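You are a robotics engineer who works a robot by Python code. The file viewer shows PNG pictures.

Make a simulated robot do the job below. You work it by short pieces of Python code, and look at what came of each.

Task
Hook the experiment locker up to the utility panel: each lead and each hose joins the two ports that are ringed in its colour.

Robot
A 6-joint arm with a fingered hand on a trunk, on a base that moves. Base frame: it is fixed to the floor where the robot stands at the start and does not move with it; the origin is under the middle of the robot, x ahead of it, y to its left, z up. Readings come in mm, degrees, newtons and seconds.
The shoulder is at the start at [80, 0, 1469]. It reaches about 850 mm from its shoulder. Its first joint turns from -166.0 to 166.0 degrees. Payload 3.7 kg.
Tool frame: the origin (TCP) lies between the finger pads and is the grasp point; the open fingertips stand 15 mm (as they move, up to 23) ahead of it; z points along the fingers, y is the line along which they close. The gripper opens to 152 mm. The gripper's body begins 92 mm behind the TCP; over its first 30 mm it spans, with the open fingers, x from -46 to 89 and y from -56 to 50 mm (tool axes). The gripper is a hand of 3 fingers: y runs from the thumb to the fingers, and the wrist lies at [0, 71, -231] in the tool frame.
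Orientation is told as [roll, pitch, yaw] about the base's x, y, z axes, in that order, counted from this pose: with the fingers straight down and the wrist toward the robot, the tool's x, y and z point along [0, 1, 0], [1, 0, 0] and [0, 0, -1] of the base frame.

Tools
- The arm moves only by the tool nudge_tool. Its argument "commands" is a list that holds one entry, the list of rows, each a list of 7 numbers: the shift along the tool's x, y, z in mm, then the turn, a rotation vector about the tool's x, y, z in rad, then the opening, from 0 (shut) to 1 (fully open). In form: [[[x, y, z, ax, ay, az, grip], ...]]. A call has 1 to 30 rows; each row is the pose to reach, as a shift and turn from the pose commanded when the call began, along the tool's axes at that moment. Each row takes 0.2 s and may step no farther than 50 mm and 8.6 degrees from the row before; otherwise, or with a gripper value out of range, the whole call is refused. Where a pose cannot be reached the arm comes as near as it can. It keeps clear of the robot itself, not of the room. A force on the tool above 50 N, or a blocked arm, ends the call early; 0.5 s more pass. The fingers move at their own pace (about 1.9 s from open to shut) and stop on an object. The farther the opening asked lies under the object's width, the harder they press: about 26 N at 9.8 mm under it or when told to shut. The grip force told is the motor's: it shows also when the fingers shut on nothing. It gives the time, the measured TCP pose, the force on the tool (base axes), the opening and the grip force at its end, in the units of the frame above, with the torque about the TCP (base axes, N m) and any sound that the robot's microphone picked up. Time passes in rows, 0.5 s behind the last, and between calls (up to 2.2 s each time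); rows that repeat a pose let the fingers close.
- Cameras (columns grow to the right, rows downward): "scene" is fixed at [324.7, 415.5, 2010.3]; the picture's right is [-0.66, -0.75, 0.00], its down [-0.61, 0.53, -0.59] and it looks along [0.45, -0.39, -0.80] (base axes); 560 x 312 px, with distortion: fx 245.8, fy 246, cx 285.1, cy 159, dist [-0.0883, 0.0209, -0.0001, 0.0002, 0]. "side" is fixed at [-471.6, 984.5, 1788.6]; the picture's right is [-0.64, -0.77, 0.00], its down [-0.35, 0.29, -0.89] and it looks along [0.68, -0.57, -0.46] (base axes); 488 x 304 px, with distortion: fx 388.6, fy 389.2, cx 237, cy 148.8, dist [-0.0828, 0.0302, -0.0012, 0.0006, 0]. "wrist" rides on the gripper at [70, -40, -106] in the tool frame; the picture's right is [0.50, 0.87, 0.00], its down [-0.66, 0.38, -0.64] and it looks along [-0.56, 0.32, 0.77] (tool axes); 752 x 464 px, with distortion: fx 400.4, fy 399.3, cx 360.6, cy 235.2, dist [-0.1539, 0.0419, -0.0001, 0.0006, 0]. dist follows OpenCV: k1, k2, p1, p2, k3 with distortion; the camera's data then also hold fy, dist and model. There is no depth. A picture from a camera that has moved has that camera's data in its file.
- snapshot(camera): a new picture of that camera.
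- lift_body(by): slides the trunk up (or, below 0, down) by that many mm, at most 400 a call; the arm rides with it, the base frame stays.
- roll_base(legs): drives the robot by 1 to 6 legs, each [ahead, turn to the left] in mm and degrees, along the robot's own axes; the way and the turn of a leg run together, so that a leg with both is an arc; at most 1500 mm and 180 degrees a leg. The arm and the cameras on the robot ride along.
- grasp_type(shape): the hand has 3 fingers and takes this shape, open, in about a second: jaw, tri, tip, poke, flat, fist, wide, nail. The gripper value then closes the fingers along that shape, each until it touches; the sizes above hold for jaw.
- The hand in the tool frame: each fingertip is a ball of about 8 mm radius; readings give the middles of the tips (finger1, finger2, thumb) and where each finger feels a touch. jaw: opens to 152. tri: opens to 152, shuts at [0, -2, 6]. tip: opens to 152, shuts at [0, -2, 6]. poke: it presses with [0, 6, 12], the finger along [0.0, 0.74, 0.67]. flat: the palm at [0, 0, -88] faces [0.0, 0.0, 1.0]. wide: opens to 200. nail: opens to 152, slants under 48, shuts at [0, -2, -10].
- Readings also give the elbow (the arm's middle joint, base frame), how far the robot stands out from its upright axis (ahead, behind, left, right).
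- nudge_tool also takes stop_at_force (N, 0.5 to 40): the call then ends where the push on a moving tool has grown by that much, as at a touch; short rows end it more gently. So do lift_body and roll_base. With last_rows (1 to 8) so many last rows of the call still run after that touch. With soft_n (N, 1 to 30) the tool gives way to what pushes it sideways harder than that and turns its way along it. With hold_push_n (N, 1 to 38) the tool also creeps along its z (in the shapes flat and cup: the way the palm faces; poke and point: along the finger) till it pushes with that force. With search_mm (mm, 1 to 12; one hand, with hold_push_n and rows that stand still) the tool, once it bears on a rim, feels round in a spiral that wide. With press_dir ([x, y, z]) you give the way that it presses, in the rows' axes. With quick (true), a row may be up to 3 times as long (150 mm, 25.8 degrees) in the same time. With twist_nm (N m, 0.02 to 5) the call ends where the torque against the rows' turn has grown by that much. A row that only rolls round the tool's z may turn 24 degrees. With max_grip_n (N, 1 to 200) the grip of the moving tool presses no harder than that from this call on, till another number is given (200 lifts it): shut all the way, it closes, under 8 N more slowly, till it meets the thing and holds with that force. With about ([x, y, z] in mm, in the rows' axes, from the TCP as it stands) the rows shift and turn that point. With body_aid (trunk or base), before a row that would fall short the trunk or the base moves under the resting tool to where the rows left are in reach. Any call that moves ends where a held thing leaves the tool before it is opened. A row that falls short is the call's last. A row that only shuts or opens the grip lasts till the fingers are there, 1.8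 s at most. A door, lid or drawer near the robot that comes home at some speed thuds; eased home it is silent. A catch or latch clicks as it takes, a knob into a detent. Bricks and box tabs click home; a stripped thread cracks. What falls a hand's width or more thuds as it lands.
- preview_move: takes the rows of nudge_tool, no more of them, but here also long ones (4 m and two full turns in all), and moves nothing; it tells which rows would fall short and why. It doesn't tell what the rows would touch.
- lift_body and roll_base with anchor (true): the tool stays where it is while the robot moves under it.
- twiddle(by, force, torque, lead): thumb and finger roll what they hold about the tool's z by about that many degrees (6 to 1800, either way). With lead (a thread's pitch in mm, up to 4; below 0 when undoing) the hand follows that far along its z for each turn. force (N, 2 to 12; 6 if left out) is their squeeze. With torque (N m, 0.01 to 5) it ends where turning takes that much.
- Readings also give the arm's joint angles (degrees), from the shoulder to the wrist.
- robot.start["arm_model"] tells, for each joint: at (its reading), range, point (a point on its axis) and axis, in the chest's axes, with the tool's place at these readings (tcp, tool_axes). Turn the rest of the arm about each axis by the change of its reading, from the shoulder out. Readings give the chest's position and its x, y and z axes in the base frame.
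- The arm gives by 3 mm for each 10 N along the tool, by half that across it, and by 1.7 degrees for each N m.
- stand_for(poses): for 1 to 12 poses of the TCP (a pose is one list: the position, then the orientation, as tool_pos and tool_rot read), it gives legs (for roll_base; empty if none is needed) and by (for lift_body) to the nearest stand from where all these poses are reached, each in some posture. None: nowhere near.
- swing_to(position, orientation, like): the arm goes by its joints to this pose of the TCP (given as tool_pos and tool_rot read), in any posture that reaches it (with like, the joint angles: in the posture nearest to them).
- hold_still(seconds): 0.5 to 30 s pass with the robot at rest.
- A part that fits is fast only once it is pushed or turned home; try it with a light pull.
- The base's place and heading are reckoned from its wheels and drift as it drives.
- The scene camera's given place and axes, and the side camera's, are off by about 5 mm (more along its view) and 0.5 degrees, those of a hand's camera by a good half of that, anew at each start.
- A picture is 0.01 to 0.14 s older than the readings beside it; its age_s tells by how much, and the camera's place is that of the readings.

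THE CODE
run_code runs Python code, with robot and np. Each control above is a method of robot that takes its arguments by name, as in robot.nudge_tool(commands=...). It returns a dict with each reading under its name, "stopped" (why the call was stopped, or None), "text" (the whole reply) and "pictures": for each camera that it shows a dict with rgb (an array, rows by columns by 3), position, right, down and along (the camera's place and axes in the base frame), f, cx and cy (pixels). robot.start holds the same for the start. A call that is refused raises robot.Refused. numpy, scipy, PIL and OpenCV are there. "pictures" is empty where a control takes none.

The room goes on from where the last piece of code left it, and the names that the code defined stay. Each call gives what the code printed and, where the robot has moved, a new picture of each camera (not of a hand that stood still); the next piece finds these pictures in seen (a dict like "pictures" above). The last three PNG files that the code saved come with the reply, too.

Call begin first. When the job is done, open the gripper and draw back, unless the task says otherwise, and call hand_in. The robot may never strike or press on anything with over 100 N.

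Request:
begin()

```text
The code runs in /workdir/runs/start0.
time_s: 0.0
tool_pos: [330.3, 0.5, 799.1]
tool_rot: [0.1, 0.0, 0.1]
contact_force: [-0.1, -0.4, 0.2]
ft_torque: [0.02, -0.02, -0.02]
gripper_width: 152.0
grip_force: 0.0
shape: jaw
fingertips: [[72.8, 41.7, 6.2], [-71.9, 41.9, 5.8], [0.2, -83.8, 6.4]]
joint angles: [0.0, 7.6, 0.0, 65.6, 0.0, -113.2, 0.0]
elbow: [160.3, -0.3, 1137.2]
trunk travel left (down, up): [-829.0, 11.0]
robot x, y, heading: [0.2, 0.0, -0.2]
stands out: [451.0, 268.0, 304.0, 304.0]
chest position: [-0.2, 0.0, 1472.4]
chest axes: [[1.0, 0.0, 0.0], [0.0, 1.0, 0.0], [0.0, 0.0, 1.0]]
at 0 s; pictures: scene, wrist, side
```

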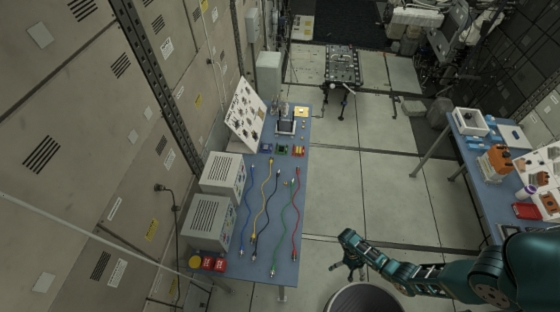

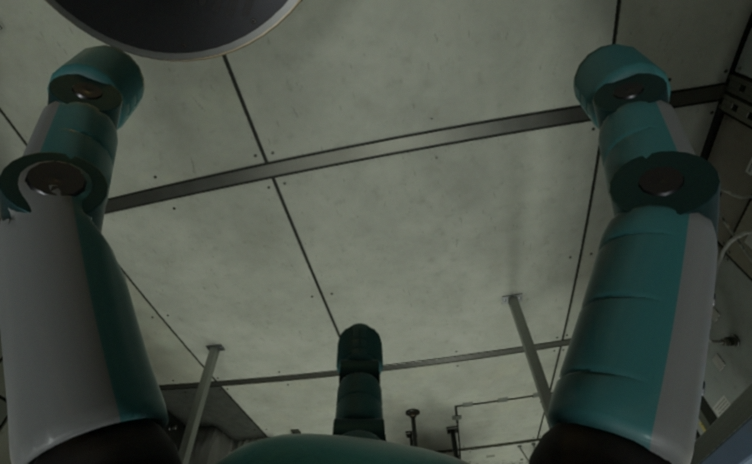

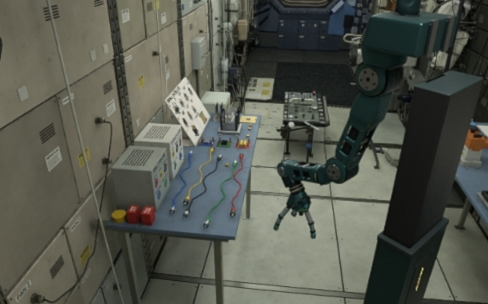

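```python
from PIL import Image
import json
print({k:v for k,v in robot.start.items() if k not in ('pictures',)})
for k,p in robot.start['pictures'].items():
    print(k,{a:b for a,b in p.items() if a!='rgb'})
im=Image.fromarray(robot.start['pictures']['scene']['rgb'])
im.crop((170,70,330,300)).resize((960,1380),Image.LANCZOS).save('a.png')
im=Image.fromarray(robot.start['pictures']['side']['rgb'])
im.crop((90,70,280,260)).resize((1140,1140),Image.LANCZOS).save('b.png')
```

```text
{'stopped': None, 'text': 'time_s: 0.0\ntool_pos: [330.3, 0.5, 799.1]\ntool_rot: [0.1, 0.0, 0.1]\ncontact_force: [-0.1, -0.4, 0.2]\nft_torque: [0.02, -0.02, -0.02]\ngripper_width: 152.0\ngrip_force: 0.0\nshape: jaw\nfingertips: [[72.8, 41.7, 6.2], [-71.9, 41.9, 5.8], [0.2, -83.8, 6.4]]\njoint angles: [0.0, 7.6, 0.0, 65.6, 0.0, -113.2, 0.0]\nelbow: [160.3, -0.3, 1137.2]\ntrunk travel left (down, up): [-829.0, 11.0]\nrobot x, y, heading: [0.2, 0.0, -0.2]\nstands out: [451.0, 268.0, 304.0, 304.0]\nchest position: [-0.2, 0.0, 1472.4]\nchest axes: [[1.0, 0.0, 0.0], [0.0, 1.0, 0.0], [0.0, 0.0, 1.0]]', 'time_s': 0.0, 'tool_pos': [330.3, 0.5, 799.1], 'tool_rot': [0.1, 0.0, 0.1], 'contact_force': [-0.1, -0.4, 0.2], 'ft_torque': [0.02, -0.02, -0.02], 'gripper_width': 152.0, 'grip_force': 0.0, 'shape': 'jaw', 'fingertips': [[72.8, 41.7, 6.2], [-71.9, 41.9, 5.8], [0.2, -83.8, 6.4]], 'joint angles': [0.0, 7.6, 0.0, 65.6, 0.0, -113.2, 0.0], 'elbow': [160.3, -0.3, 1137.2], 'trunk travel left (down, up)': [-829.0, 11.0], 'robot x, y, heading': [0.2, 0.0, -0.2], 'stands out': [451.0, 268.0, 304.0, 304.0], 'chest position': [-0.2, 0.0, 1472.4], 'chest axes': [[1.0, 0.0, 0.0], [0.0, 1.0, 0.0], [0.0, 0.0, 1.0]], 'arm_model': {'at': [0.0, 7.58, 0.0, 65.62, -0.01, -113.19, -0.01], 'range': [[-164.0, 164.0], [-66.0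, 124.0], [0.0, 0.0], [2.0, 147.0], [-164.0, 164.0], [-115.0, 55.0], [-172.0, 172.0]], 'point': [[80.0, 0.0, 94.3], [80.0, 0.0, -3.9], [93.5, 0.0, -105.4], [159.8, 0.0, -337.6], [229.8, 0.0, -395.4], [400.1, 0.0, -446.9], [355.1, 0.0, -500.5]], 'axis': [[0.0, 0.0, -1.0], [0.0, -1.0, 0.0], [0.0, 0.0, 0.0], [0.0, -1.0, 0.0], [0.9573, 0.0, -0.2891], [0.0, -1.0, 0.0002], [-0.6427, -0.0001, -0.7661]], 'slides': [False, False, False, False, False, False, False], 'tcp': [329.5, 0.0, -677.5], 'tool_axes': [[-0.0001, 1.0, -0.0001], [1.0, 0.0001, 0.0001], [0.0001, -0.0001, -1.0]]}}
scene {'position': array([ 324.7,  415.5, 2010.3]), 'right': array([-0.657 , -0.7539,  0.    ]), 'down': array([-0.6066,  0.5287, -0.5938]), 'along': array([ 0.4476, -0.3901, -0.8046]), 'f': 245.8, 'cx': 285.1, 'cy': 159.0, 'fy': 246.0, 'dist': array([-0.0883,  0.0209, -0.0001,  0.0002,  0.    ]), 'model': 'radial', 'age_s': 0.093}
wrist {'position': array([288.4,  70.2, 907. ]), 'right': array([ 8.655e-01,  5.009e-01, -3.000e-04]), 'down': array([ 0.3836, -0.6625,  0.6435]), 'along': array([ 0.3221, -0.557 , -0.7655]), 'f': 400.4, 'cx': 360.6, 'cy': 235.2, 'fy': 399.3, 'dist': array([-1.539e-01,  4.190e-02, -1.000e-04,  6.000e-04,  0.000e+00]), 'model': 'radial', 'age_s': 0.079}
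side {'position': array([-471.6,  984.5, 1788.6]), 'right': array([-0.6432, -0.7657,  0.    ]), 'down': array([-0.3503,  0.2943, -0.8892]), 'along': array([ 0.6808, -0.572 , -0.4576]), 'f': 388.6, 'cx': 237.0, 'cy': 148.8, 'fy': 389.2, 'dist': array([-0.0828,  0.0302, -0.0012,  0.0006,  0.    ]), 'model': 'radial', 'age_s': 0.096}
at 0 s; pictures: a.png, b.png
```

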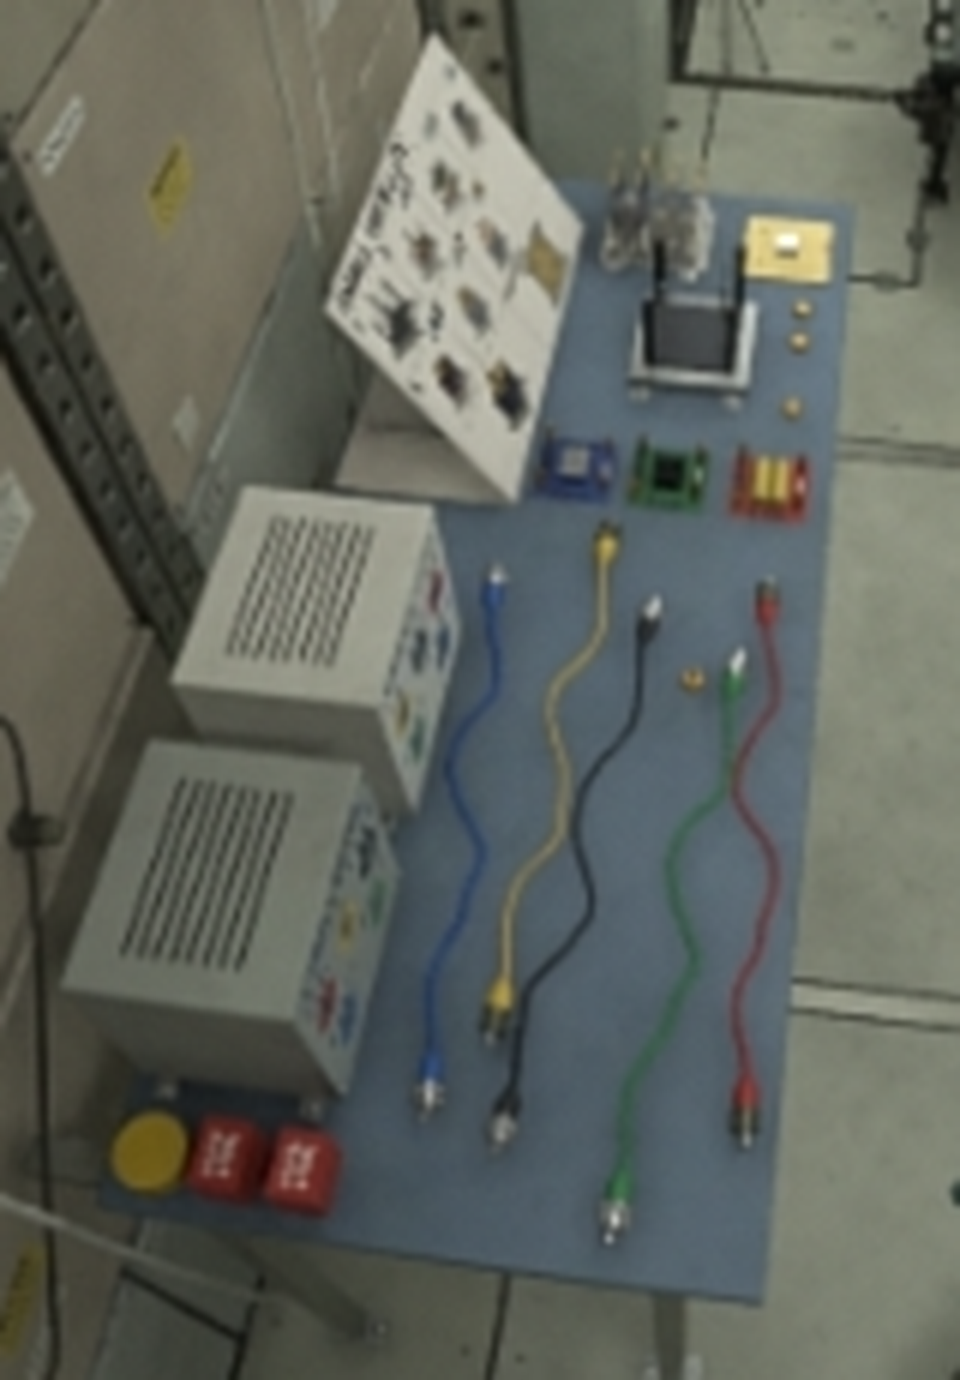

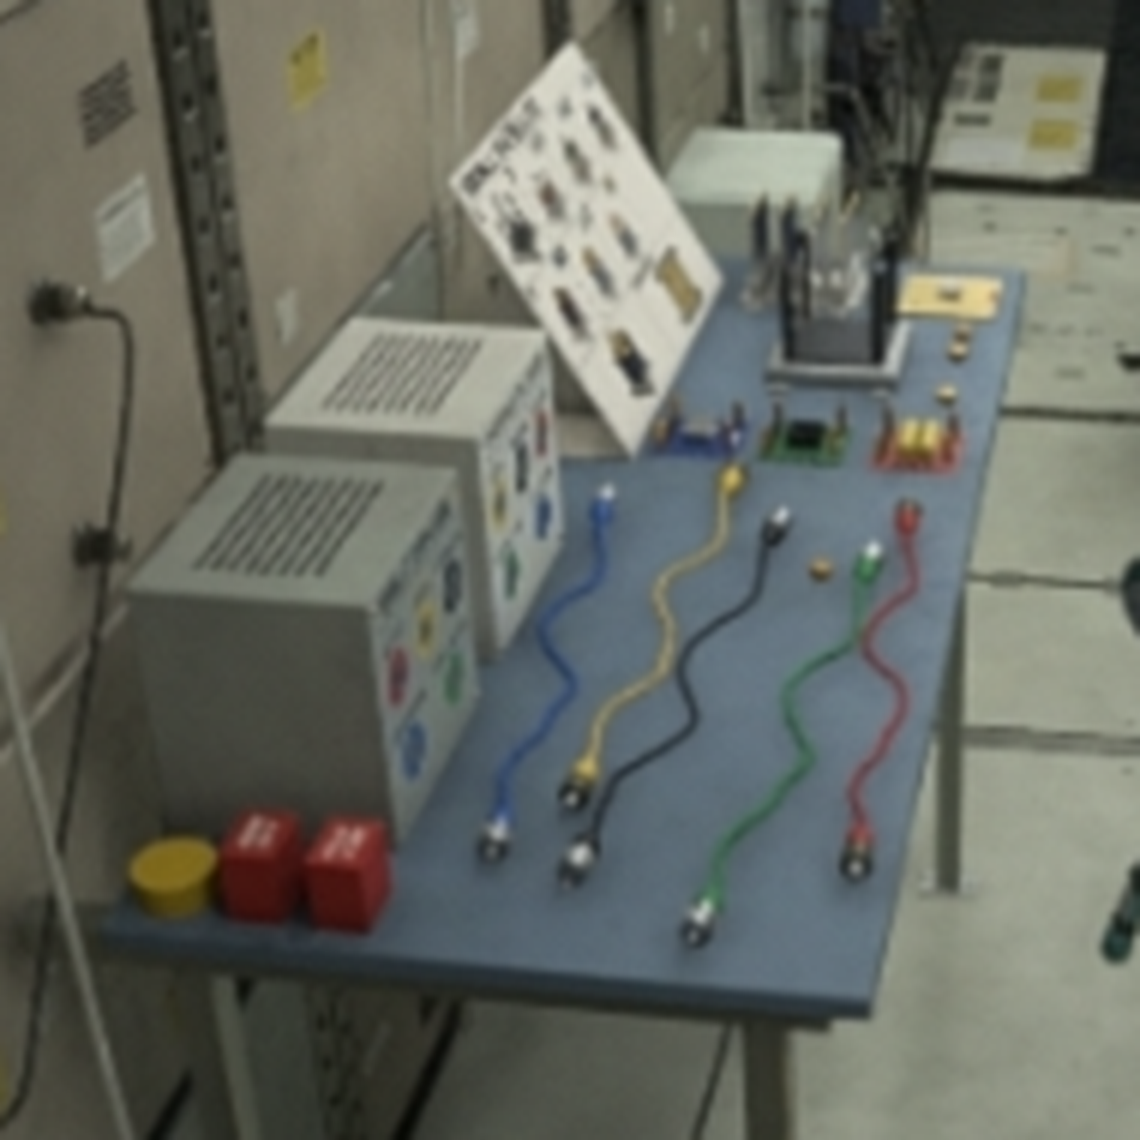

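```python
import cv2
from scipy.spatial.transform import Rotation as Rot
np.set_printoptions(precision=2,suppress=True,linewidth=160)
def Kof(p): return np.array([[p['f'],0,p['cx']],[0,p.get('fy',p['f']),p['cy']],[0,0,1.]])
def Rof(p):
    M=np.array([p['right'],p['down'],p['along']],float)
    U,S,Vt=np.linalg.svd(M); return U@Vt
def ray(p,uv):
    x=cv2.undistortPointsIter(np.array([[uv]],float),Kof(p),np.array(p['dist'],float),None,None,(3,100,1e-9))[0,0]
    d=Rof(p).T@np.array([x[0],x[1],1.]); return np.array(p['position'],float),d/np.linalg.norm(d)
def proj(p,X):
    X=np.atleast_2d(np.array(X,float)); Y=(X-p['position'])@Rof(p).T
    uv,_=cv2.projectPoints(Y,np.zeros(3),np.zeros(3),Kof(p),np.array(p['dist'],float)); return uv[:,0,:]
def tri(*obs):
    A=np.zeros((3,3));b=np.zeros(3);rs=[]
    for p,uv in obs:
        o,d=ray(p,uv);M=np.eye(3)-np.outer(d,d);A+=M;b+=M@o;rs.append((o,M))
    X=np.linalg.solve(A,b); return X,np.array([np.linalg.norm(M@(X-o)) for o,M in rs])
def onplane(p,uv,n,c):
    o,d=ray(p,uv);n=np.array(n,float);return o+d*(c-n@o)/(n@d)
def onz(p,uv,z): return onplane(p,uv,[0,0,1],z)
P0=robot.start['pictures']
sa=lambda u,v:(P0['scene'],(170+(u+.5)/6-.5,70+(v+.5)/6-.5))
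sb=lambda u,v:(P0['side'],(90+(u+.5)/6-.5,70+(v+.5)/6-.5))
pts={'tab near right':((765,1300),(872,1000)),'tab far right':((856,205),(1026,273)),'tab near left':((98,1215),(100,928)),
'box1 top front near':((295,1015),(366,607)),'box1 top front far':((362,765),(455,467)),'box1 top back near':((65,985),(130,590)),'box1 bot near':((343,1095),(395,850)),
'box2 tfn':((380,708),(477,440)),'box2 tff':((432,507),(545,330)),'box2 bot n':((415,815),(497,655)),
'blue n':((430,1095),(495,840)),'blue f':((497,580),(606,497)),'yel n':((497,1020),(576,790)),'yel f':((607,535),(735,470)),
'blk n':((503,1128),(577,862)),'blk f':((652,610),(780,520)),'grn n':((614,1218),(700,922)),'grn f':((737,663),(872,552)),'red n':((745,1120),(857,858)),'red f':((767,595),(908,512)),'nut':((693,680),(820,570))}
for k,(a,b) in pts.items(): print(k,*tri(sa(*a),sb(*b)))
```

```text
tab near right [420.31 253.7  822.09] [6.23 6.23]
tab far right [1223.4  -633.24  829.73] [4.61 4.61]
tab near left [793.67 602.98 828.73] [3.76 3.76]
box1 top front near [ 747.15  404.77 1020.29] [1.97 1.97]
box1 top front far [ 872.79  263.   1027.06] [2.53 2.53]
box1 top back near [ 867.98  516.35 1021.07] [3.05 3.05]
box1 bot near [749.3  406.92 825.73] [4.46 4.46]
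box2 tfn [ 906.74  224.41 1023.55] [2.58 2.58]
box2 tff [1036.26   82.45 1028.72] [3.38 3.38]
box2 bot n [906.85 225.07 837.37] [3.69 3.69]
blue n [700.97 354.76 837.01] [4.41 4.41]
blue f [1052.04   25.15  849.8 ] [4.4 4.4]
yel n [714.63 279.02 837.4 ] [4.22 4.22]
yel f [1023.87  -90.5   848.67] [6.5 6.5]
blk n [643.07 326.21 837.86] [4.9 4.9]
blk f [929.87 -68.4  844.79] [6.17 6.17]
grn n [535.16 302.87 840.09] [5.71 5.71]
grn f [832.02 -88.8  847.71] [6.41 6.41]
red n [524.48 180.08 838.65] [6.18 6.18]
red f [ 871.82 -162.82  843.41] [5.9 5.9]
nut [850.27 -49.43 837.26] [5.32 5.32]
at 0 s; pictures: none, as the robot has not moved
```

```python
im=Image.fromarray(P0['scene']['rgb'])
im.crop((280,170,560,312)).resize((1400,710),Image.LANCZOS).save('a.png')
im=Image.fromarray(P0['side']['rgb'])
im.resize((1464,912),Image.LANCZOS).save('b.png')
for z in (0,100,200,300,400):
    print(z,[onz(P0['scene'],uv,z) for uv in [(325,308),(365,283),(405,308)]],[onz(P0['wrist'],uv,z) for uv in [(45,0),(170,60),(300,0)]])
print([onz(P0['scene'],uv,0) for uv in [(282,300),(412,175),(452,180)]], onz(P0['side'],(247,218),0))
print([onz(P0['scene'],uv,827) for uv in [(447,112),(490,238)]])
```

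```text
0 [array([251.51,  98.9 ,   0.  ]), array([ 165.58, -248.79,    0.  ]), array([-144.56, -332.1 ,    0.  ])] [array([-256.77, -355.08,    0.  ]), array([  34.64, -355.92,    0.  ]), array([ 244.46, -103.73,    0.  ])]
100 [array([255.15, 114.65, 100.  ]), array([ 173.5 , -215.75,  100.  ]), array([-121.22, -294.91,  100.  ])] [array([-196.66, -308.19,  100.  ]), array([  62.62, -308.94,  100.  ]), array([249.3 , -84.56, 100.  ])]
200 [array([258.79, 130.4 , 200.  ]), array([ 181.41, -182.7 ,  200.  ]), array([ -97.88, -257.73,  200.  ])] [array([-136.55, -261.3 ,  200.  ]), array([  90.6 , -261.96,  200.  ]), array([254.15, -65.38, 200.  ])]
300 [array([262.43, 146.14, 300.  ]), array([ 189.33, -149.66,  300.  ]), array([ -74.53, -220.54,  300.  ])] [array([ -76.45, -214.41,  300.  ]), array([ 118.57, -214.98,  300.  ]), array([258.99, -46.2 , 300.  ])]
400 [array([266.08, 161.89, 400.  ]), array([ 197.24, -116.61,  400.  ]), array([ -51.19, -183.35,  400.  ])] [array([ -16.34, -167.52,  400.  ]), array([ 146.55, -168.  ,  400.  ]), array([263.84, -27.03, 400.  ])]
[array([495.92, 296.43,   0.  ]), array([  467.62, -1378.34,    -0.  ]), array([  159.38, -1637.83,     0.  ])] [1275.1  -580.69    0.  ]
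[array([  527.84, -1328.56,   827.  ]), array([ -79.57, -616.52,  827.  ])]
at 0 s; pictures: a.png, b.png
```

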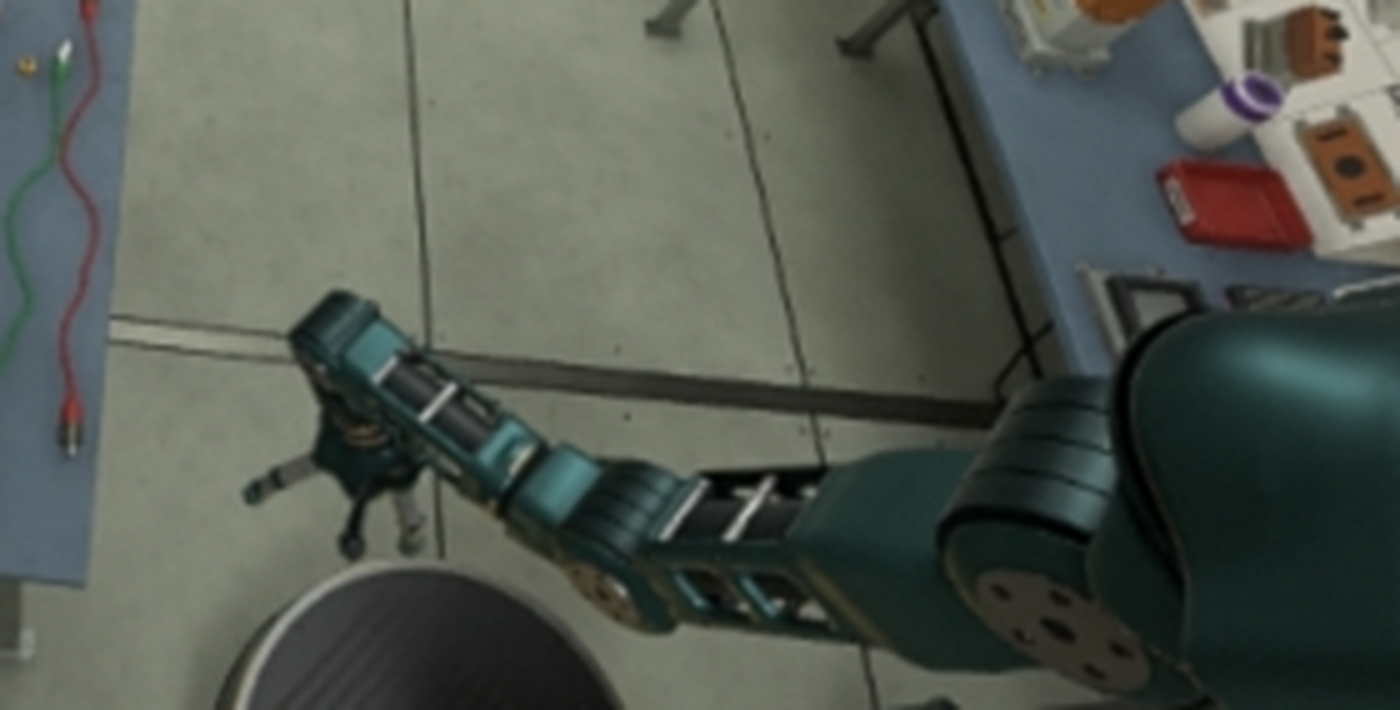

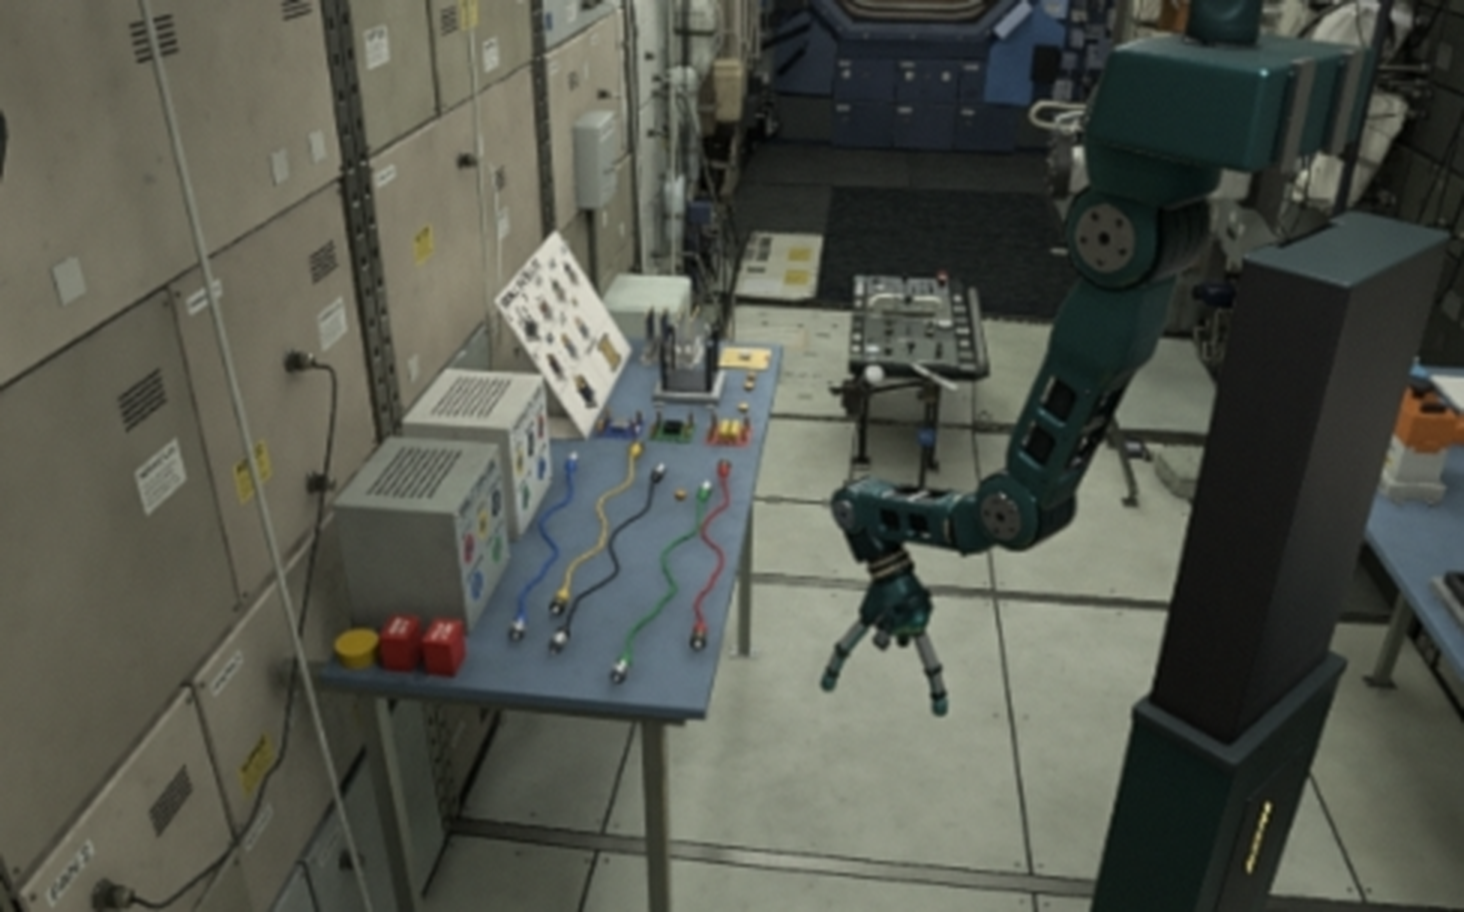

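```python
from scipy.optimize import least_squares
R0=np.array([[0,1,0],[1,0,0],[0,0,-1.]]).T
def rpy2R(r): return Rot.from_euler('xyz',r,degrees=True).as_matrix()@R0
def R2rpy(R): return Rot.from_matrix(R@R0.T).as_euler('xyz',degrees=True)
AM=robot.start['arm_model']
at=np.array(AM['at']);PT=np.array(AM['point']);AX=np.array(AM['axis']);RG=np.array(AM['range'])
JI=[0,1,3,4,5,6]
def rodr(a,th):
    K=np.array([[0,-a[2],a[1]],[a[2],0,-a[0]],[-a[1],a[0],0]]);return np.eye(3)+np.sin(th)*K+(1-np.cos(th))*K@K
def fk(q,allp=False):
    R=np.eye(3);t=np.zeros(3);ps=[];axs=[]
    for i in JI:
        a=AX[i]/np.linalg.norm(AX[i]);ps.append(R@PT[i]+t);axs.append(R@a)
        Ri=rodr(a,np.radians(q[i]-at[i]));t=t+R@(PT[i]-Ri@PT[i]);R=R@Ri
    p=R@np.array(AM['tcp'])+t;Rt=R@np.array(AM['tool_axes']).T
    return (p,Rt,np.array(ps),np.array(axs)) if allp else (p,Rt)
def ik(p,R,q0,it=60):
    q=np.array(q0,float)
    for k in range(it):
        pp,RR,ps,axs=fk(q,True)
        e=np.r_[p-pp,200*Rot.from_matrix(R@RR.T).as_rotvec()]
        if np.linalg.norm(e)<0.05:break
        J=np.vstack([np.cross(axs,pp-ps).T,200*axs.T])
        dq=np.degrees(J.T@np.linalg.solve(J@J.T+25*np.eye(6),e))
        dq*=min(1,15/np.abs(dq).max())
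        q[JI]+=dq;q=np.clip(q,RG[:,0],RG[:,1])
    return q,np.linalg.norm(e)
def margin(q): return min(min(q[i]-RG[i,0],RG[i,1]-q[i]) for i in JI)
TH=np.radians(42.2)
N=np.array([np.cos(TH),np.sin(TH),0]);T=np.array([-np.sin(TH),np.cos(TH),0]);Z=np.array([0,0,1.])
W=np.array([N,T,Z]).T   # table->base
for k,(a,b) in pts.items(): print(k,W.T@tri(sa(*a),sb(*b))[0])
def Rgrasp(d,a):
    d=np.array(d,float);d/=np.linalg.norm(d);c,s=np.cos(np.radians(a)),np.sin(np.radians(a))
    z=c*d-s*Z;x=s*d+c*Z;return np.array([x,np.cross(z,x),z]).T
seeds=[[0,20,0,70,a,b,c] for a in(-90,0,90) for b in(-60,30) for c in (-90,0,90)]
def allik(p,R):
    out=[]
    for s in seeds:
        q,e=ik(p,R,s,40)
        if e<0.5 and not any(np.abs(q-o).max()<3 for o in out): out.append(q)
    return out
for hz in (1250,1400):
  ch=np.array([150,-420,hz])
  for a in (45,65):
    for name,p,d in [('port L',(790,-240,900),(1,0,0)),('port R',(790,-600,970),(1,0,0)),('red n',(510,-220,837),(0,1,0)),('grn n',(600,-135,837),(0,1,0)),('blue n',(757,-207,837),(0,1,0)),('red f',(537,-705,837),(0,-1,0)),('yel f',(698,-755,837),(0,-1,0))]:
        print(hz,a,name,[ (np.round(q[JI]).astype(int).tolist()) for q in allik(np.array(p)-ch,Rgrasp(d,a))])
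```

```text
tab near right [481.79 -94.39 822.09]
tab far right [  480.94 -1290.88   829.73]
tab near left [992.99 -86.43 828.73]
box1 top front near [ 825.39 -202.02 1020.29]
box1 top front far [ 823.22 -391.44 1027.06]
box1 top back near [ 989.85 -200.52 1021.07]
box1 bot near [ 828.42 -201.88  825.73]
box2 tfn [ 822.46 -442.84 1023.55]
box2 tff [ 823.05 -634.99 1028.72]
box2 bot n [ 822.99 -442.42  837.37]
blue n [ 757.59 -208.05  837.01]
blue f [ 796.25 -688.04  849.8 ]
yel n [ 716.82 -273.33  837.4 ]
yel f [ 697.7  -754.8   848.67]
blk n [ 695.51 -190.31  837.86]
blk f [ 642.91 -675.28  844.79]
grn n [ 599.9  -135.11  840.09]
grn f [ 556.71 -624.67  847.71]
red n [ 509.49 -218.9   838.65]
red f [ 536.48 -706.24  843.41]
nut [ 596.68 -607.76  837.26]
1250 45 port L [[-15, 24, 99, 30, -73, 93]]
1250 45 port R [[32, 39, 89, 59, -104, 69]]
1250 45 red n []
1250 45 grn n []
1250 45 blue n []
1250 45 red f [[27, -2, 122, -12, -63, 135]]
1250 45 yel f [[23, 25, 84, -17, -54, 143], [23, 25, 84, 163, 54, -37]]
1250 65 port L [[-13, 38, 85, 33, -89, 104]]
1250 65 port R [[28, 52, 72, 52, -114, 79]]
1250 65 red n []
1250 65 grn n []
1250 65 blue n []
1250 65 red f [[38, 7, 122, 8, -83, 135]]
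1250 65 yel f [[31, 32, 82, 3, -68, 140]]
1400 45 port L [[-15, 20, 73, -140, 48, -107], [-15, 20, 73, 40, -48, 73]]
1400 45 port R [[32, 31, 69, 56, -89, 46]]
1400 45 red n []
1400 45 grn n [[-15, 48, 4, 44, -92, -17], [-15, 39, 23, 45, -100, -9]]
1400 45 blue n []
1400 45 red f [[27, -5, 91, -21, -31, 148], [27, -5, 91, 159, 31, -32]]
1400 45 yel f [[23, 29, 44, -42, -21, 172], [23, 29, 43, 138, 21, -8]]
1400 65 port L [[-13, 32, 62, 37, -66, 87]]
1400 65 port R [[28, 44, 55, 46, -97, 59]]
1400 65 red n []
1400 65 grn n [[-23, 37, 38, 35, -106, 14]]
1400 65 blue n []
1400 65 red f [[38, 0, 95, 11, -51, 129]]
1400 65 yel f [[31, 32, 48, 5, -34, 137]]
at 0 s; pictures: none, as the robot has not moved
```

```python
S={'r':robot.start,'g':1.0}
def upd(r):
    S['r']=r
    return r
def cur():
    r=S['r'];return np.array(r['tool_pos'],float),rpy2R(r['tool_rot'])
def tp(X): return np.asarray(X)@W       # base->table
def bp(x): return W@np.asarray(x,float)
def show(r=None):
    r=r or S['r']
    p=np.array(r['tool_pos'])
    print('t',r['time_s'],'tcp(tab)',tp(p),'F(tab)',tp(r['contact_force']),'Tq',tp(r['ft_torque']),'w',r['gripper_width'],'gf',r['grip_force'],'q',r['joint angles'],'stop',r['stopped'])
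    known=('time_s','tool_pos','tool_rot','contact_force','ft_torque','gripper_width','grip_force','shape','fingertips','joint angles','elbow','trunk travel','robot x','stands out','chest')
    for l in r['text'].split('\n'):
        if not l.startswith(known): print('   |',l)
def mkrows(p0,R0_,wps,g,step=40,astep=7):
    rows=[];pa,Ra=p0,R0_
    for pb,Rb in wps:
        rv=Rot.from_matrix(Ra.T@Rb).as_rotvec()
        n=max(1,int(np.ceil(max(np.linalg.norm(pb-pa)/step,np.degrees(np.linalg.norm(rv))/astep))))
        for i in range(1,n+1):
            p=pa+(pb-pa)*i/n;R=Ra@Rot.from_rotvec(rv*i/n).as_matrix()
            rows.append((p,R))
        pa,Ra=pb,Rb
    return rows
def relrows(p0,R0_,rows,g): return [[*map(float,R0_.T@(p-p0)),*map(float,Rot.from_matrix(R0_.T@R).as_rotvec()),float(g)] for p,R in rows]
def path(wps,g=None,step=40,astep=7,**kw):
    if g is None:g=S['g']
    S['g']=g
    p0,Rc=cur();rows=mkrows(p0,Rc,wps,g,step,astep)
    while rows:
        p0,Rc=cur();ch,rows=rows[:30],rows[30:]
        r=upd(robot.nudge_tool(commands=[relrows(p0,Rc,ch,g)],**kw))
        if r['stopped']:break
    return r
def goto(p,R=None,g=None,**kw):
    if R is None:R=cur()[1]
    return path([(np.array(p,float),R)],g,**kw)
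def prev(wps):
    p0,Rc=cur();return robot.preview_move(commands=[relrows(p0,Rc,wps,S['g'])])['text']
p,R=cur()
print(prev([(np.array([330,0,1020.]),R)]))
print(prev([(np.array([400,0,1080.]),Rot.from_euler('y',-35,degrees=True).as_matrix()@R)]))
```

```text
would fall short: row 1 (row 1: joint 5 at its end (1 is at the shoulder); short by 216.0 mm and 0.0 degrees; no clear posture reaches the last pose from here; with body_aid the robot looks for a place from which the rows are in reach)
fingertips at the last pose, as now bent (base frame): [[371.0, 73.0, 1013.0], [371.0, -73.0, 1013.0], [245.0, 0.0, 1013.0]]
would fall short: row 1 (row 1: joint 5 at its end (1 is at the shoulder); short by 282.0 mm and 34.0 degrees; no clear posture reaches the last pose from here; with body_aid the robot looks for a place from which the rows are in reach)
fingertips at the last pose, as now bent (base frame): [[437.0, 73.0, 1098.0], [437.0, -73.0, 1098.0], [334.0, 0.0, 1026.0]]
at 0 s; pictures: scene, wrist, side
```

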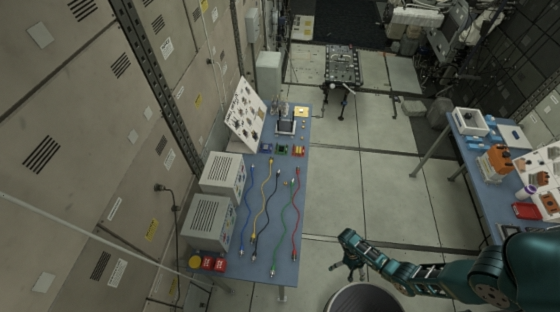

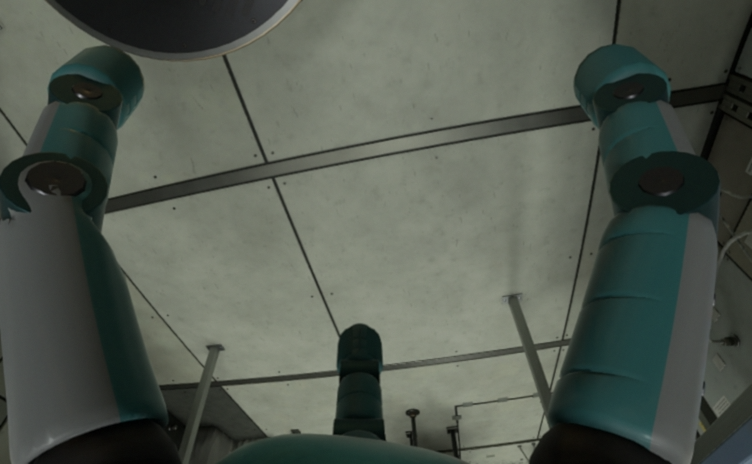

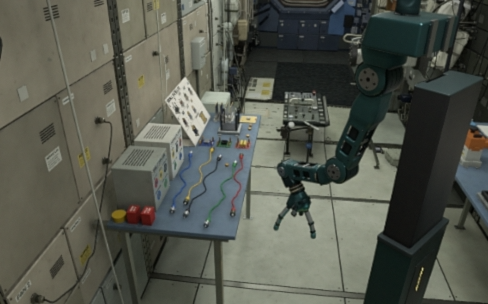

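```python
def chest():
    r=S['r'];return np.array(r['chest position'],float),np.array(r['chest axes'],float).T
def qnow(): return np.array(S['r']['joint angles'],float)
def fkb(q):
    c,Rc=chest();p,R=fk(q);return c+Rc@p,Rc@R
def ikb(p,R,q0=None):
    c,Rc=chest();return ik(Rc.T@(p-c),Rc.T@R,qnow() if q0 is None else q0)
def jpath(q1,n=12):
    q0=qnow();return [fkb(q0+(np.array(q1)-q0)*i/n) for i in range(1,n+1)]
q1=[0,-5,0,115,0,-112,0]
for p,R in jpath(q1,4): print(p,R2rpy(R))
print(prev(jpath(q1)))
r=path(jpath(q1));show()
for sh in ['jaw','tri','tip','nail']:
    upd(robot.grasp_type(shape=sh));print(sh,S['r']['fingertips'])
    for g in (0.5,0.3,0.2,0.12,0.05):
        r=upd(robot.nudge_tool(commands=[[[0,0,0,0,0,0,g]]*2]));print(g,r['gripper_width'],r['fingertips'])
        if g==0.12:
            Image.fromarray(robot.snapshot(camera='wrist')['pictures']['wrist']['rgb']).save(f'sh_{sh}.png')
S['g']=0.05
```

```text
[364.33   0.03 822.38] [-0.  -9.5 -0. ]
[393.41   0.03 859.19] [ -0.   -19.    -0.01]
[415.39   0.03 904.35] [ -0.   -28.5   -0.01]
[429.19   0.03 956.66] [  0.   -38.    -0.01]
every row is in reach
fingertips at the last pose, as now bent (base frame): [[465.0, 73.0, 977.0], [465.0, -73.0, 977.0], [366.0, 0.0, 899.0]]
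t 2.9 tcp(tab) [ 315.43 -288.85  961.  ] F(tab) [-0.17  0.56  0.1 ] Tq [-0.02  0.03  0.02] w 152.0 gf 0.0 q [0.3, -5.1, 0.0, 115.0, -0.1, -111.9, -0.2] stop None
   | joints allow a turn about the tool's z of: [140.0, -140.0]
jaw [[72.8, 41.7, 6.2], [-71.9, 41.9, 5.8], [0.2, -83.8, 6.4]]
0.5 75.8 [[39.9, 23.8, 6.8], [-40.2, 23.3, 5.5], [-0.5, -46.4, 5.8]]
0.3 45.8 [[26.0, 15.0, 5.6], [-25.8, 14.5, 6.8], [-0.2, -30.7, 6.2]]
0.2 30.6 [[20.2, 12.2, 6.4], [-20.2, 12.0, 5.5], [0.7, -24.7, 6.7]]
0.12 18.3 [[13.3, 7.6, 5.1], [-13.6, 8.0, 5.3], [0.5, -15.5, 6.2]]
0.05 8.9 [[5.8, 3.8, 2.4], [-6.0, 4.1, 3.2], [0.6, -7.9, 3.6]]
tri [[72.2, 40.5, 6.8], [-72.1, 41.9, 6.6], [0.2, -82.9, 7.2]]
0.5 75.2 [[39.1, 22.8, 5.9], [-38.9, 22.8, 5.6], [-0.3, -47.2, 6.0]]
0.3 45.2 [[26.6, 15.1, 6.1], [-26.5, 15.4, 6.3], [-0.5, -31.6, 5.8]]
0.2 30.2 [[19.7, 11.6, 5.9], [-18.6, 10.5, 6.2], [-0.4, -22.9, 6.1]]
0.12 17.7 [[14.7, 9.1, 6.0], [-14.9, 10.0, 6.3], [-0.6, -18.1, 5.9]]
0.05 8.1 [[11.1, 6.2, 5.7], [-10.6, 6.0, 6.0], [0.3, -12.0, 5.6]]
tip [[71.3, 42.3, 7.4], [-72.7, 41.9, 7.1], [0.9, -83.9, 7.6]]
0.5 75.0 [[40.1, 23.0, 6.3], [-39.7, 23.1, 5.5], [-0.2, -45.0, 6.6]]
0.3 45.8 [[27.9, 15.5, 5.8], [-27.3, 15.5, 6.3], [0.4, -31.0, 6.7]]
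0.2 30.8 [[21.5, 11.7, 6.4], [-20.4, 12.0, 6.3], [0.1, -23.8, 6.4]]
0.12 18.2 [[13.5, 8.6, 5.5], [-14.0, 8.6, 6.2], [-0.3, -16.7, 6.4]]
0.05 7.5 [[10.3, 6.4, 6.9], [-9.7, 5.9, 6.1], [0.3, -12.3, 6.5]]
nail [[71.2, 40.6, 7.2], [-70.9, 41.1, 7.2], [-0.4, -82.7, 7.2]]
0.5 75.4 [[40.0, 22.7, 5.9], [-40.0, 22.4, 6.2], [-0.1, -46.1, 6.8]]
0.3 47.6 [[26.9, 14.7, -10.3], [-26.6, 15.6, -9.7], [0.3, -30.5, -9.2]]
0.2 29.2 [[20.7, 12.4, -9.4], [-19.7, 10.9, -10.4], [0.0, -24.4, -9.3]]
0.12 18.4 [[14.3, 9.0, -9.7], [-14.9, 8.1, -10.2], [0.5, -17.8, -9.8]]
0.05 7.5 [[10.7, 6.3, -10.2], [-10.5, 6.8, -10.0], [-0.3, -11.7, -10.1]]
at 37 s; pictures: scene, wrist, side, sh_tri.png, sh_tip.png, sh_nail.png
```

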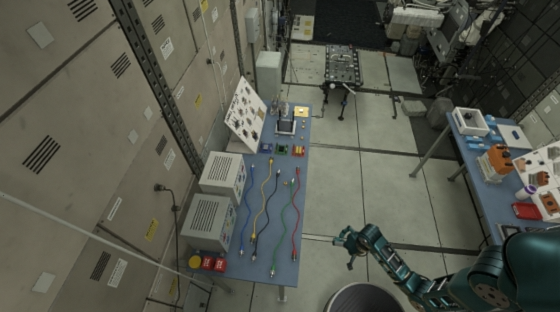

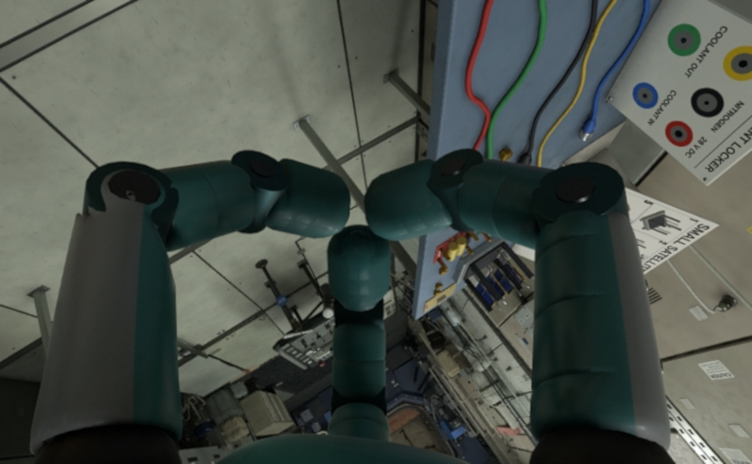

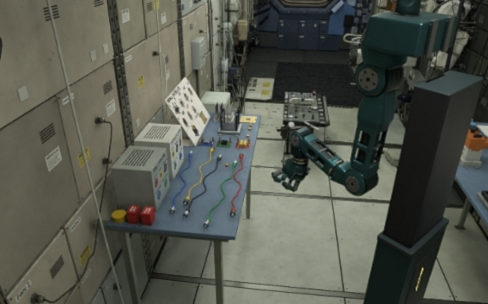

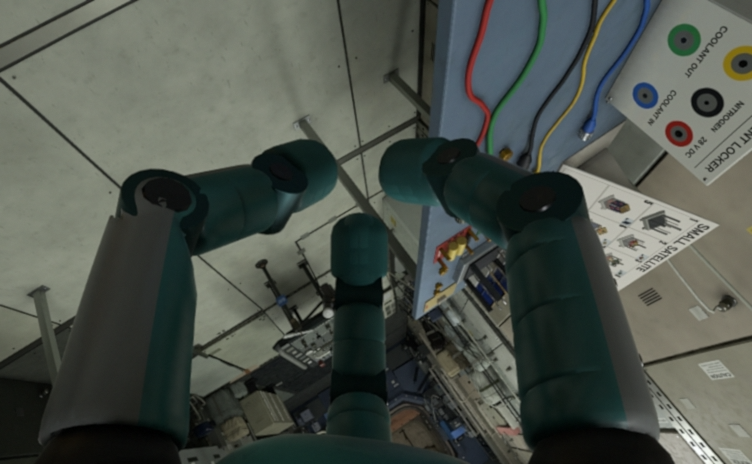

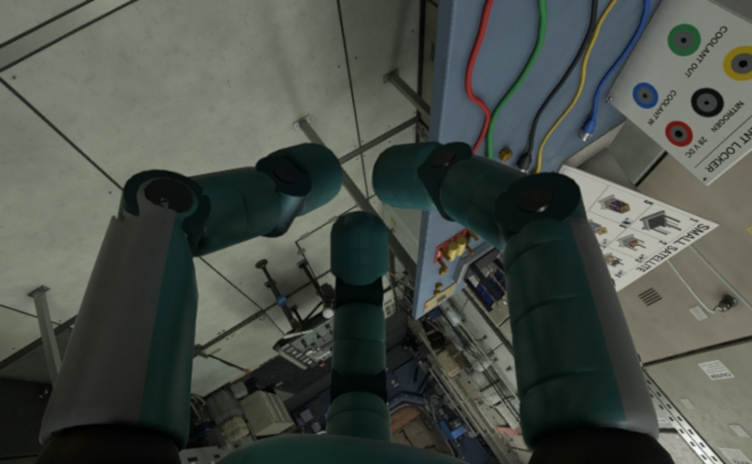

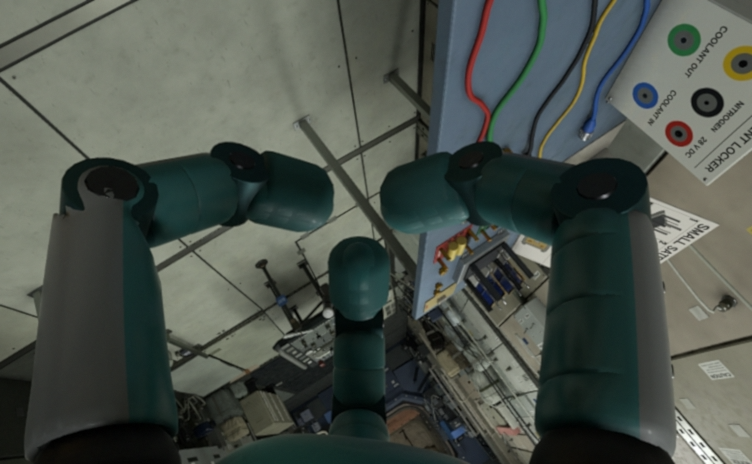

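```python
upd(robot.grasp_type(shape='jaw'));S['g']=1.0
r=path(jpath([0,-5,0,128,0,-105,0],5));show()
def base():
    x,y,h=S['r']['robot x, y, heading'];return np.array([x,y,0.]),h
def wrap(a): return (a+180)%360-180
def drive(n,t,hd=0):
    b,h=base();goal=bp([n,t,0]);d=goal-b;dist=np.linalg.norm(d);H=np.degrees(TH)+hd
    legs=[]
    if dist>3:
        a=np.degrees(np.arctan2(d[1],d[0]))
        if abs(wrap(a-h))+abs(wrap(H-a))>abs(wrap(a+180-h))+abs(wrap(H-a-180)): a+=180;dist=-dist
        legs=[[0,float(wrap(a-h))],[float(dist),0],[0,float(wrap(H-a))]]
    else: legs=[[0,float(wrap(H-h))]]
    legs=[l for l in legs if abs(l[0])>1 or abs(l[1])>0.3]
    print(legs);r=upd(robot.roll_base(legs=legs));b,h=base();print('base',tp(b),h-np.degrees(TH),r['stands out']);show();return r
drive(110,-420)
```

```text
t 39.5 tcp(tab) [ 357.57 -323.96 1055.6 ] F(tab) [ 0.07 -0.07 -0.4 ] Tq [ 0.01  0.04 -0.03] w 152.1 gf 0.0 q [0.1, -5.1, 0.0, 126.9, 0.1, -103.8, -0.4] stop None
   | joints allow a turn about the tool's z of: [170.0, -170.0]
[[0, -32.93803507815488], [433.9983819540773, 0], [0, 75.33803507815489]]
base [ 111.22 -431.44    0.  ] 1.0 [524.0, 268.0, 304.0, 304.0]
t 46.9 tcp(tab) [ 593.65 -417.47 1054.  ] F(tab) [-0.81  0.6  -0.7 ] Tq [-0.02 -0.02 -0.01] w 152.1 gf 0.1 q [0.2, -5.2, 0.0, 126.8, 0.2, -103.7, -0.5] stop None
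at 47 s; pictures: scene, wrist, side
```

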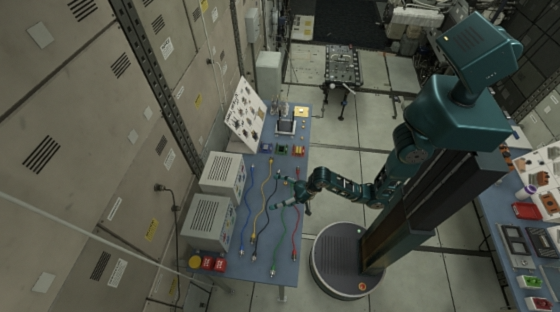

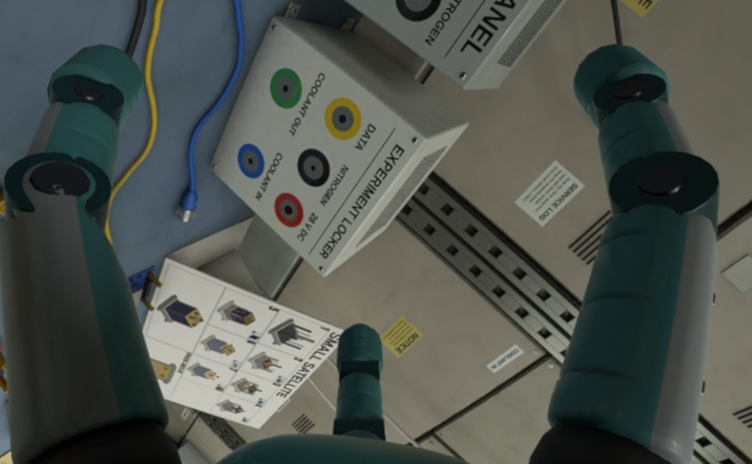

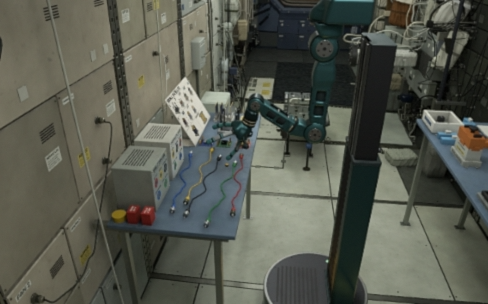

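```python
Rs=rpy2R(robot.start['tool_rot']);ps=np.array(robot.start['tool_pos'])
CT=Rs.T@(P0['wrist']['position']-ps);CR=Rs.T@Rof(P0['wrist']).T
print(CT,CR.T)
PICS={}
def snap(name,cam='wrist',save=True):
    r=robot.snapshot(camera=cam);p=r['pictures'][cam];p['tool']=cur();p['tips']=S['r'].get('fingertips');PICS[name]=p
    if save: Image.fromarray(p['rgb']).save(name+'.png')
    return p
snap('v0',save=False)
def campose(cp,tgt,roll):
    al=np.array(tgt,float)-cp;al/=np.linalg.norm(al)
    up=Z if abs(al[2])<0.95 else N
    rt=np.cross(al,up);rt/=np.linalg.norm(rt);dn=np.cross(al,rt)
    Rc=np.array([rt,dn,al]).T@Rot.from_euler('z',roll,degrees=True).as_matrix()
    R=Rc@CR.T;return cp-R@CT,R
OPEN=np.array([[73,42,6],[-73,42,6],[0,-84,6],[0,71,-231],[70,-40,-106],[46,50,-92],[-46,50,-92],[0,-56,-92],[89,-56,-110]])
def clear(p,R,ptsT=OPEN):
    X=tp(p+ptsT@R.T);d=[]
    for x in X:
        dt=np.linalg.norm([max(481-x[0],0),max(x[2]-827,0)])
        db=np.linalg.norm([max(823-x[0],0),max(x[1]+200,-636-x[1],0),max(x[2]-1027,0)])
        d.append(min(dt,db))
    return min(d)
def lookopts(cp,tgt,dz=0):
    out=[]
    for roll in range(-180,180,20):
        p,R=campose(bp(cp),bp(tgt),roll);q,e=ikb(p-dz*Z,R)
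        if e<1: out.append((roll,round(clear(p,R)),round(margin(q)),np.round(q[JI]).astype(int).tolist()))
    return out
for cp,tg in [((600,-420,1060),(823,-420,920)),((620,-300,1020),(823,-300,920)),((620,-540,1020),(823,-540,920))]:
    for dz in (0,-120):
        print(cp,dz);[print('  ',o) for o in lookopts(cp,tg,dz)]
```

```text
[  69.96  -41.78 -107.78] [[ 0.5   0.87  0.  ]
 [-0.66  0.38 -0.64]
 [-0.56  0.32  0.76]]
(600, -420, 1060) 0
   (-180, 31, 10, [-7, 35, 63, -34, -105, -54])
   (-160, 32, 7, [0, 35, 64, -16, -108, -48])
   (-140, 37, 7, [7, 35, 64, 2, -108, -42])
   (-120, 44, 9, [14, 33, 61, 20, -106, -36])
   (-100, 53, 14, [20, 31, 55, 37, -101, -33])
   (-80, 63, 20, [24, 29, 48, 53, -95, -32])
   (-60, 72, 25, [25, 28, 37, 71, -90, -35])
   (-40, 80, 12, [24, 33, 14, 91, -87, -47])
   (100, 55, 28, [-25, 30, 32, -101, -87, -49])
   (120, 45, 25, [-23, 31, 45, -84, -90, -55])
   (140, 38, 20, [-19, 32, 53, -67, -95, -57])
   (160, 32, 15, [-14, 34, 59, -51, -100, -57])
(600, -420, 1060) -120
   (-80, 63, 4, [24, 27, 79, 59, -111, -8])
   (-60, 72, 15, [25, 20, 78, 74, -100, -3])
   (-40, 80, 27, [24, 14, 77, 89, -88, -2])
   (-20, 85, 41, [20, 8, 76, 106, -74, -5])
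   (0, 85, 36, [11, 4, 75, 128, -59, -13])
   (20, 86, 4, [0, 3, 74, 160, -49, -31])
   (60, 74, 30, [-20, 9, 74, -134, -58, -71])
   (80, 64, 45, [-24, 15, 75, -113, -70, -80])
   (100, 55, 33, [-25, 21, 76, -98, -82, -83])
   (120, 45, 22, [-23, 27, 77, -84, -93, -84])
   (140, 38, 11, [-19, 33, 79, -71, -104, -82])
   (160, 32, 0, [-14, 37, 80, -57, -115, -77])
(620, -300, 1020) 0
   (-180, 6, 23, [-20, 47, 33, -32, -92, -29])
   (-160, 7, 20, [-13, 41, 47, -14, -95, -30])
   (-140, 11, 22, [-7, 37, 53, 3, -93, -28])
   (-120, 17, 27, [0, 33, 53, 21, -88, -27])
   (-100, 24, 34, [5, 31, 48, 40, -81, -30])
   (-80, 33, 33, [8, 31, 35, 61, -74, -38])
(620, -300, 1020) -120
   (-120, 17, 3, [0, 34, 78, 23, -112, -17])
   (-100, 24, 12, [5, 29, 78, 41, -103, -11])
   (-80, 33, 23, [8, 23, 76, 57, -92, -10])
   (-60, 40, 35, [8, 19, 71, 74, -80, -12])
   (-40, 47, 46, [6, 15, 64, 95, -69, -20])
   (-20, 51, 42, [-1, 15, 55, 122, -63, -33])
   (0, 50, 12, [-10, 17, 44, 152, -65, -47])
   (120, 18, 14, [-34, 48, 30, -83, -101, -50])
   (140, 11, 9, [-31, 47, 44, -68, -106, -52])
   (160, 7, 4, [-26, 46, 55, -53, -111, -51])
(620, -540, 1020) 0
   (-180, 6, 29, [7, 36, 54, -34, -86, -58])
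   (-160, 7, 27, [14, 40, 49, -16, -88, -57])
   (-140, 11, 28, [21, 44, 38, 1, -87, -56])
   (120, 18, 31, [-7, 32, 33, -93, -75, -39])
   (140, 11, 38, [-4, 31, 47, -71, -77, -50])
   (160, 7, 34, [1, 33, 53, -52, -81, -56])
(620, -540, 1020) -120
   (-180, 6, 9, [7, 38, 76, -35, -106, -71])
   (-160, 7, 3, [14, 41, 72, -17, -112, -64])
   (-140, 11, 1, [21, 43, 66, 2, -114, -55])
   (-120, 17, 2, [27, 44, 58, 20, -113, -47])
   (-100, 24, 6, [32, 44, 49, 37, -109, -42])
   (-80, 33, 10, [35, 44, 37, 53, -105, -40])
   (-60, 40, 15, [37, 45, 23, 68, -100, -42])
   (0, 50, 12, [28, 33, 14, 126, -95, -33])
   (20, 40, 14, [20, 22, 33, 150, -82, -25])
   (60, 41, 8, [1, 15, 55, -156, -63, -40])
   (80, 34, 36, [-5, 16, 64, -128, -62, -54])
   (100, 26, 48, [-8, 19, 70, -103, -67, -66])
   (120, 18, 39, [-7, 23, 75, -84, -76, -74])
   (140, 11, 28, [-4, 29, 78, -67, -87, -77])
   (160, 7, 18, [1, 34, 78, -51, -97, -76])
at 47 s; pictures: none, as the robot has not moved
```

```python
def jmove(p,R,q0=None,minclear=15,n=None,pts=OPEN,g=None,**kw):
    q,e=ikb(p,R,q0);assert e<1.5,('ik',e,q)
    n=n or max(2,int(np.abs(q-qnow()).max()/5)+1)
    w=jpath(q,n);w[-1]=(p,R);c=min(clear(*x,pts) for x in w);assert c>=minclear,('clear',c)
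    return path(w,g,**kw)
def look(cp,tg,roll,name,save=True,**kw):
    p,R=campose(bp(cp),bp(tg),roll);jmove(p,R,**kw);show();pp=snap(name,save=save);p,R=cur();print('cam in tool',R.T@(pp['position']-p));return pp
look((600,-420,1060),(823,-420,920),-60,'v1')
look((620,-300,1020),(823,-300,920),-80,'v2')
look((600,-520,1050),(823,-540,920),-80,'v3')
```

```text
t 51.1 tcp(tab) [ 715.66 -416.74  995.6 ] F(tab) [ 0.75  0.67 -0.8 ] Tq [-0.02 -0.01  0.01] w 152.1 gf 0.0 q [25.6, 27.9, 0.0, 37.8, 70.8, -90.6, -34.1] stop None
   | joints allow a turn about the tool's z of: [10.0, -140.0]
cam in tool [  71.98  -39.33 -105.6 ]
t 52.5 tcp(tab) [ 740.49 -293.19  962.4 ] F(tab) [-0.33 -0.51 -0.5 ] Tq [-0.02 -0.01  0.01] w 152.1 gf 0.2 q [7.6, 31.6, 0.0, 33.2, 60.7, -73.1, -39.2] stop None
   | joints allow a turn about the tool's z of: [10.0, -120.0]
cam in tool [  69.63  -38.74 -104.65]
Traceback (most recent call last):
  File "code9", line 11, in <module>
    look((600,-520,1050),(823,-540,920),-80,'v3')
    ~~~~^^^^^^^^^^^^^^^^^^^^^^^^^^^^^^^^^^^^^^^^^
  File "code9", line 8, in look
    p,R=campose(bp(cp),bp(tg),roll);jmove(p,R,**kw);show();pp=snap(name,save=save);p,R=cur();print('cam in tool',R.T@(pp['position']-p));return pp
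                                    ~~~~~^^^^^^^^^^
  File "code9", line 3, in jmove
    q,e=ikb(p,R,q0);assert e<1.5,('ik',e,q)
                           ^^^^^
AssertionError: ('ik', np.float64(5.142805941220514), array([ 35.19,  50.81,   0.  ,   2.  ,  51.07, -83.53, -56.85]))
at 53 s; pictures: scene, wrist, side, v1.png, v2.png
```

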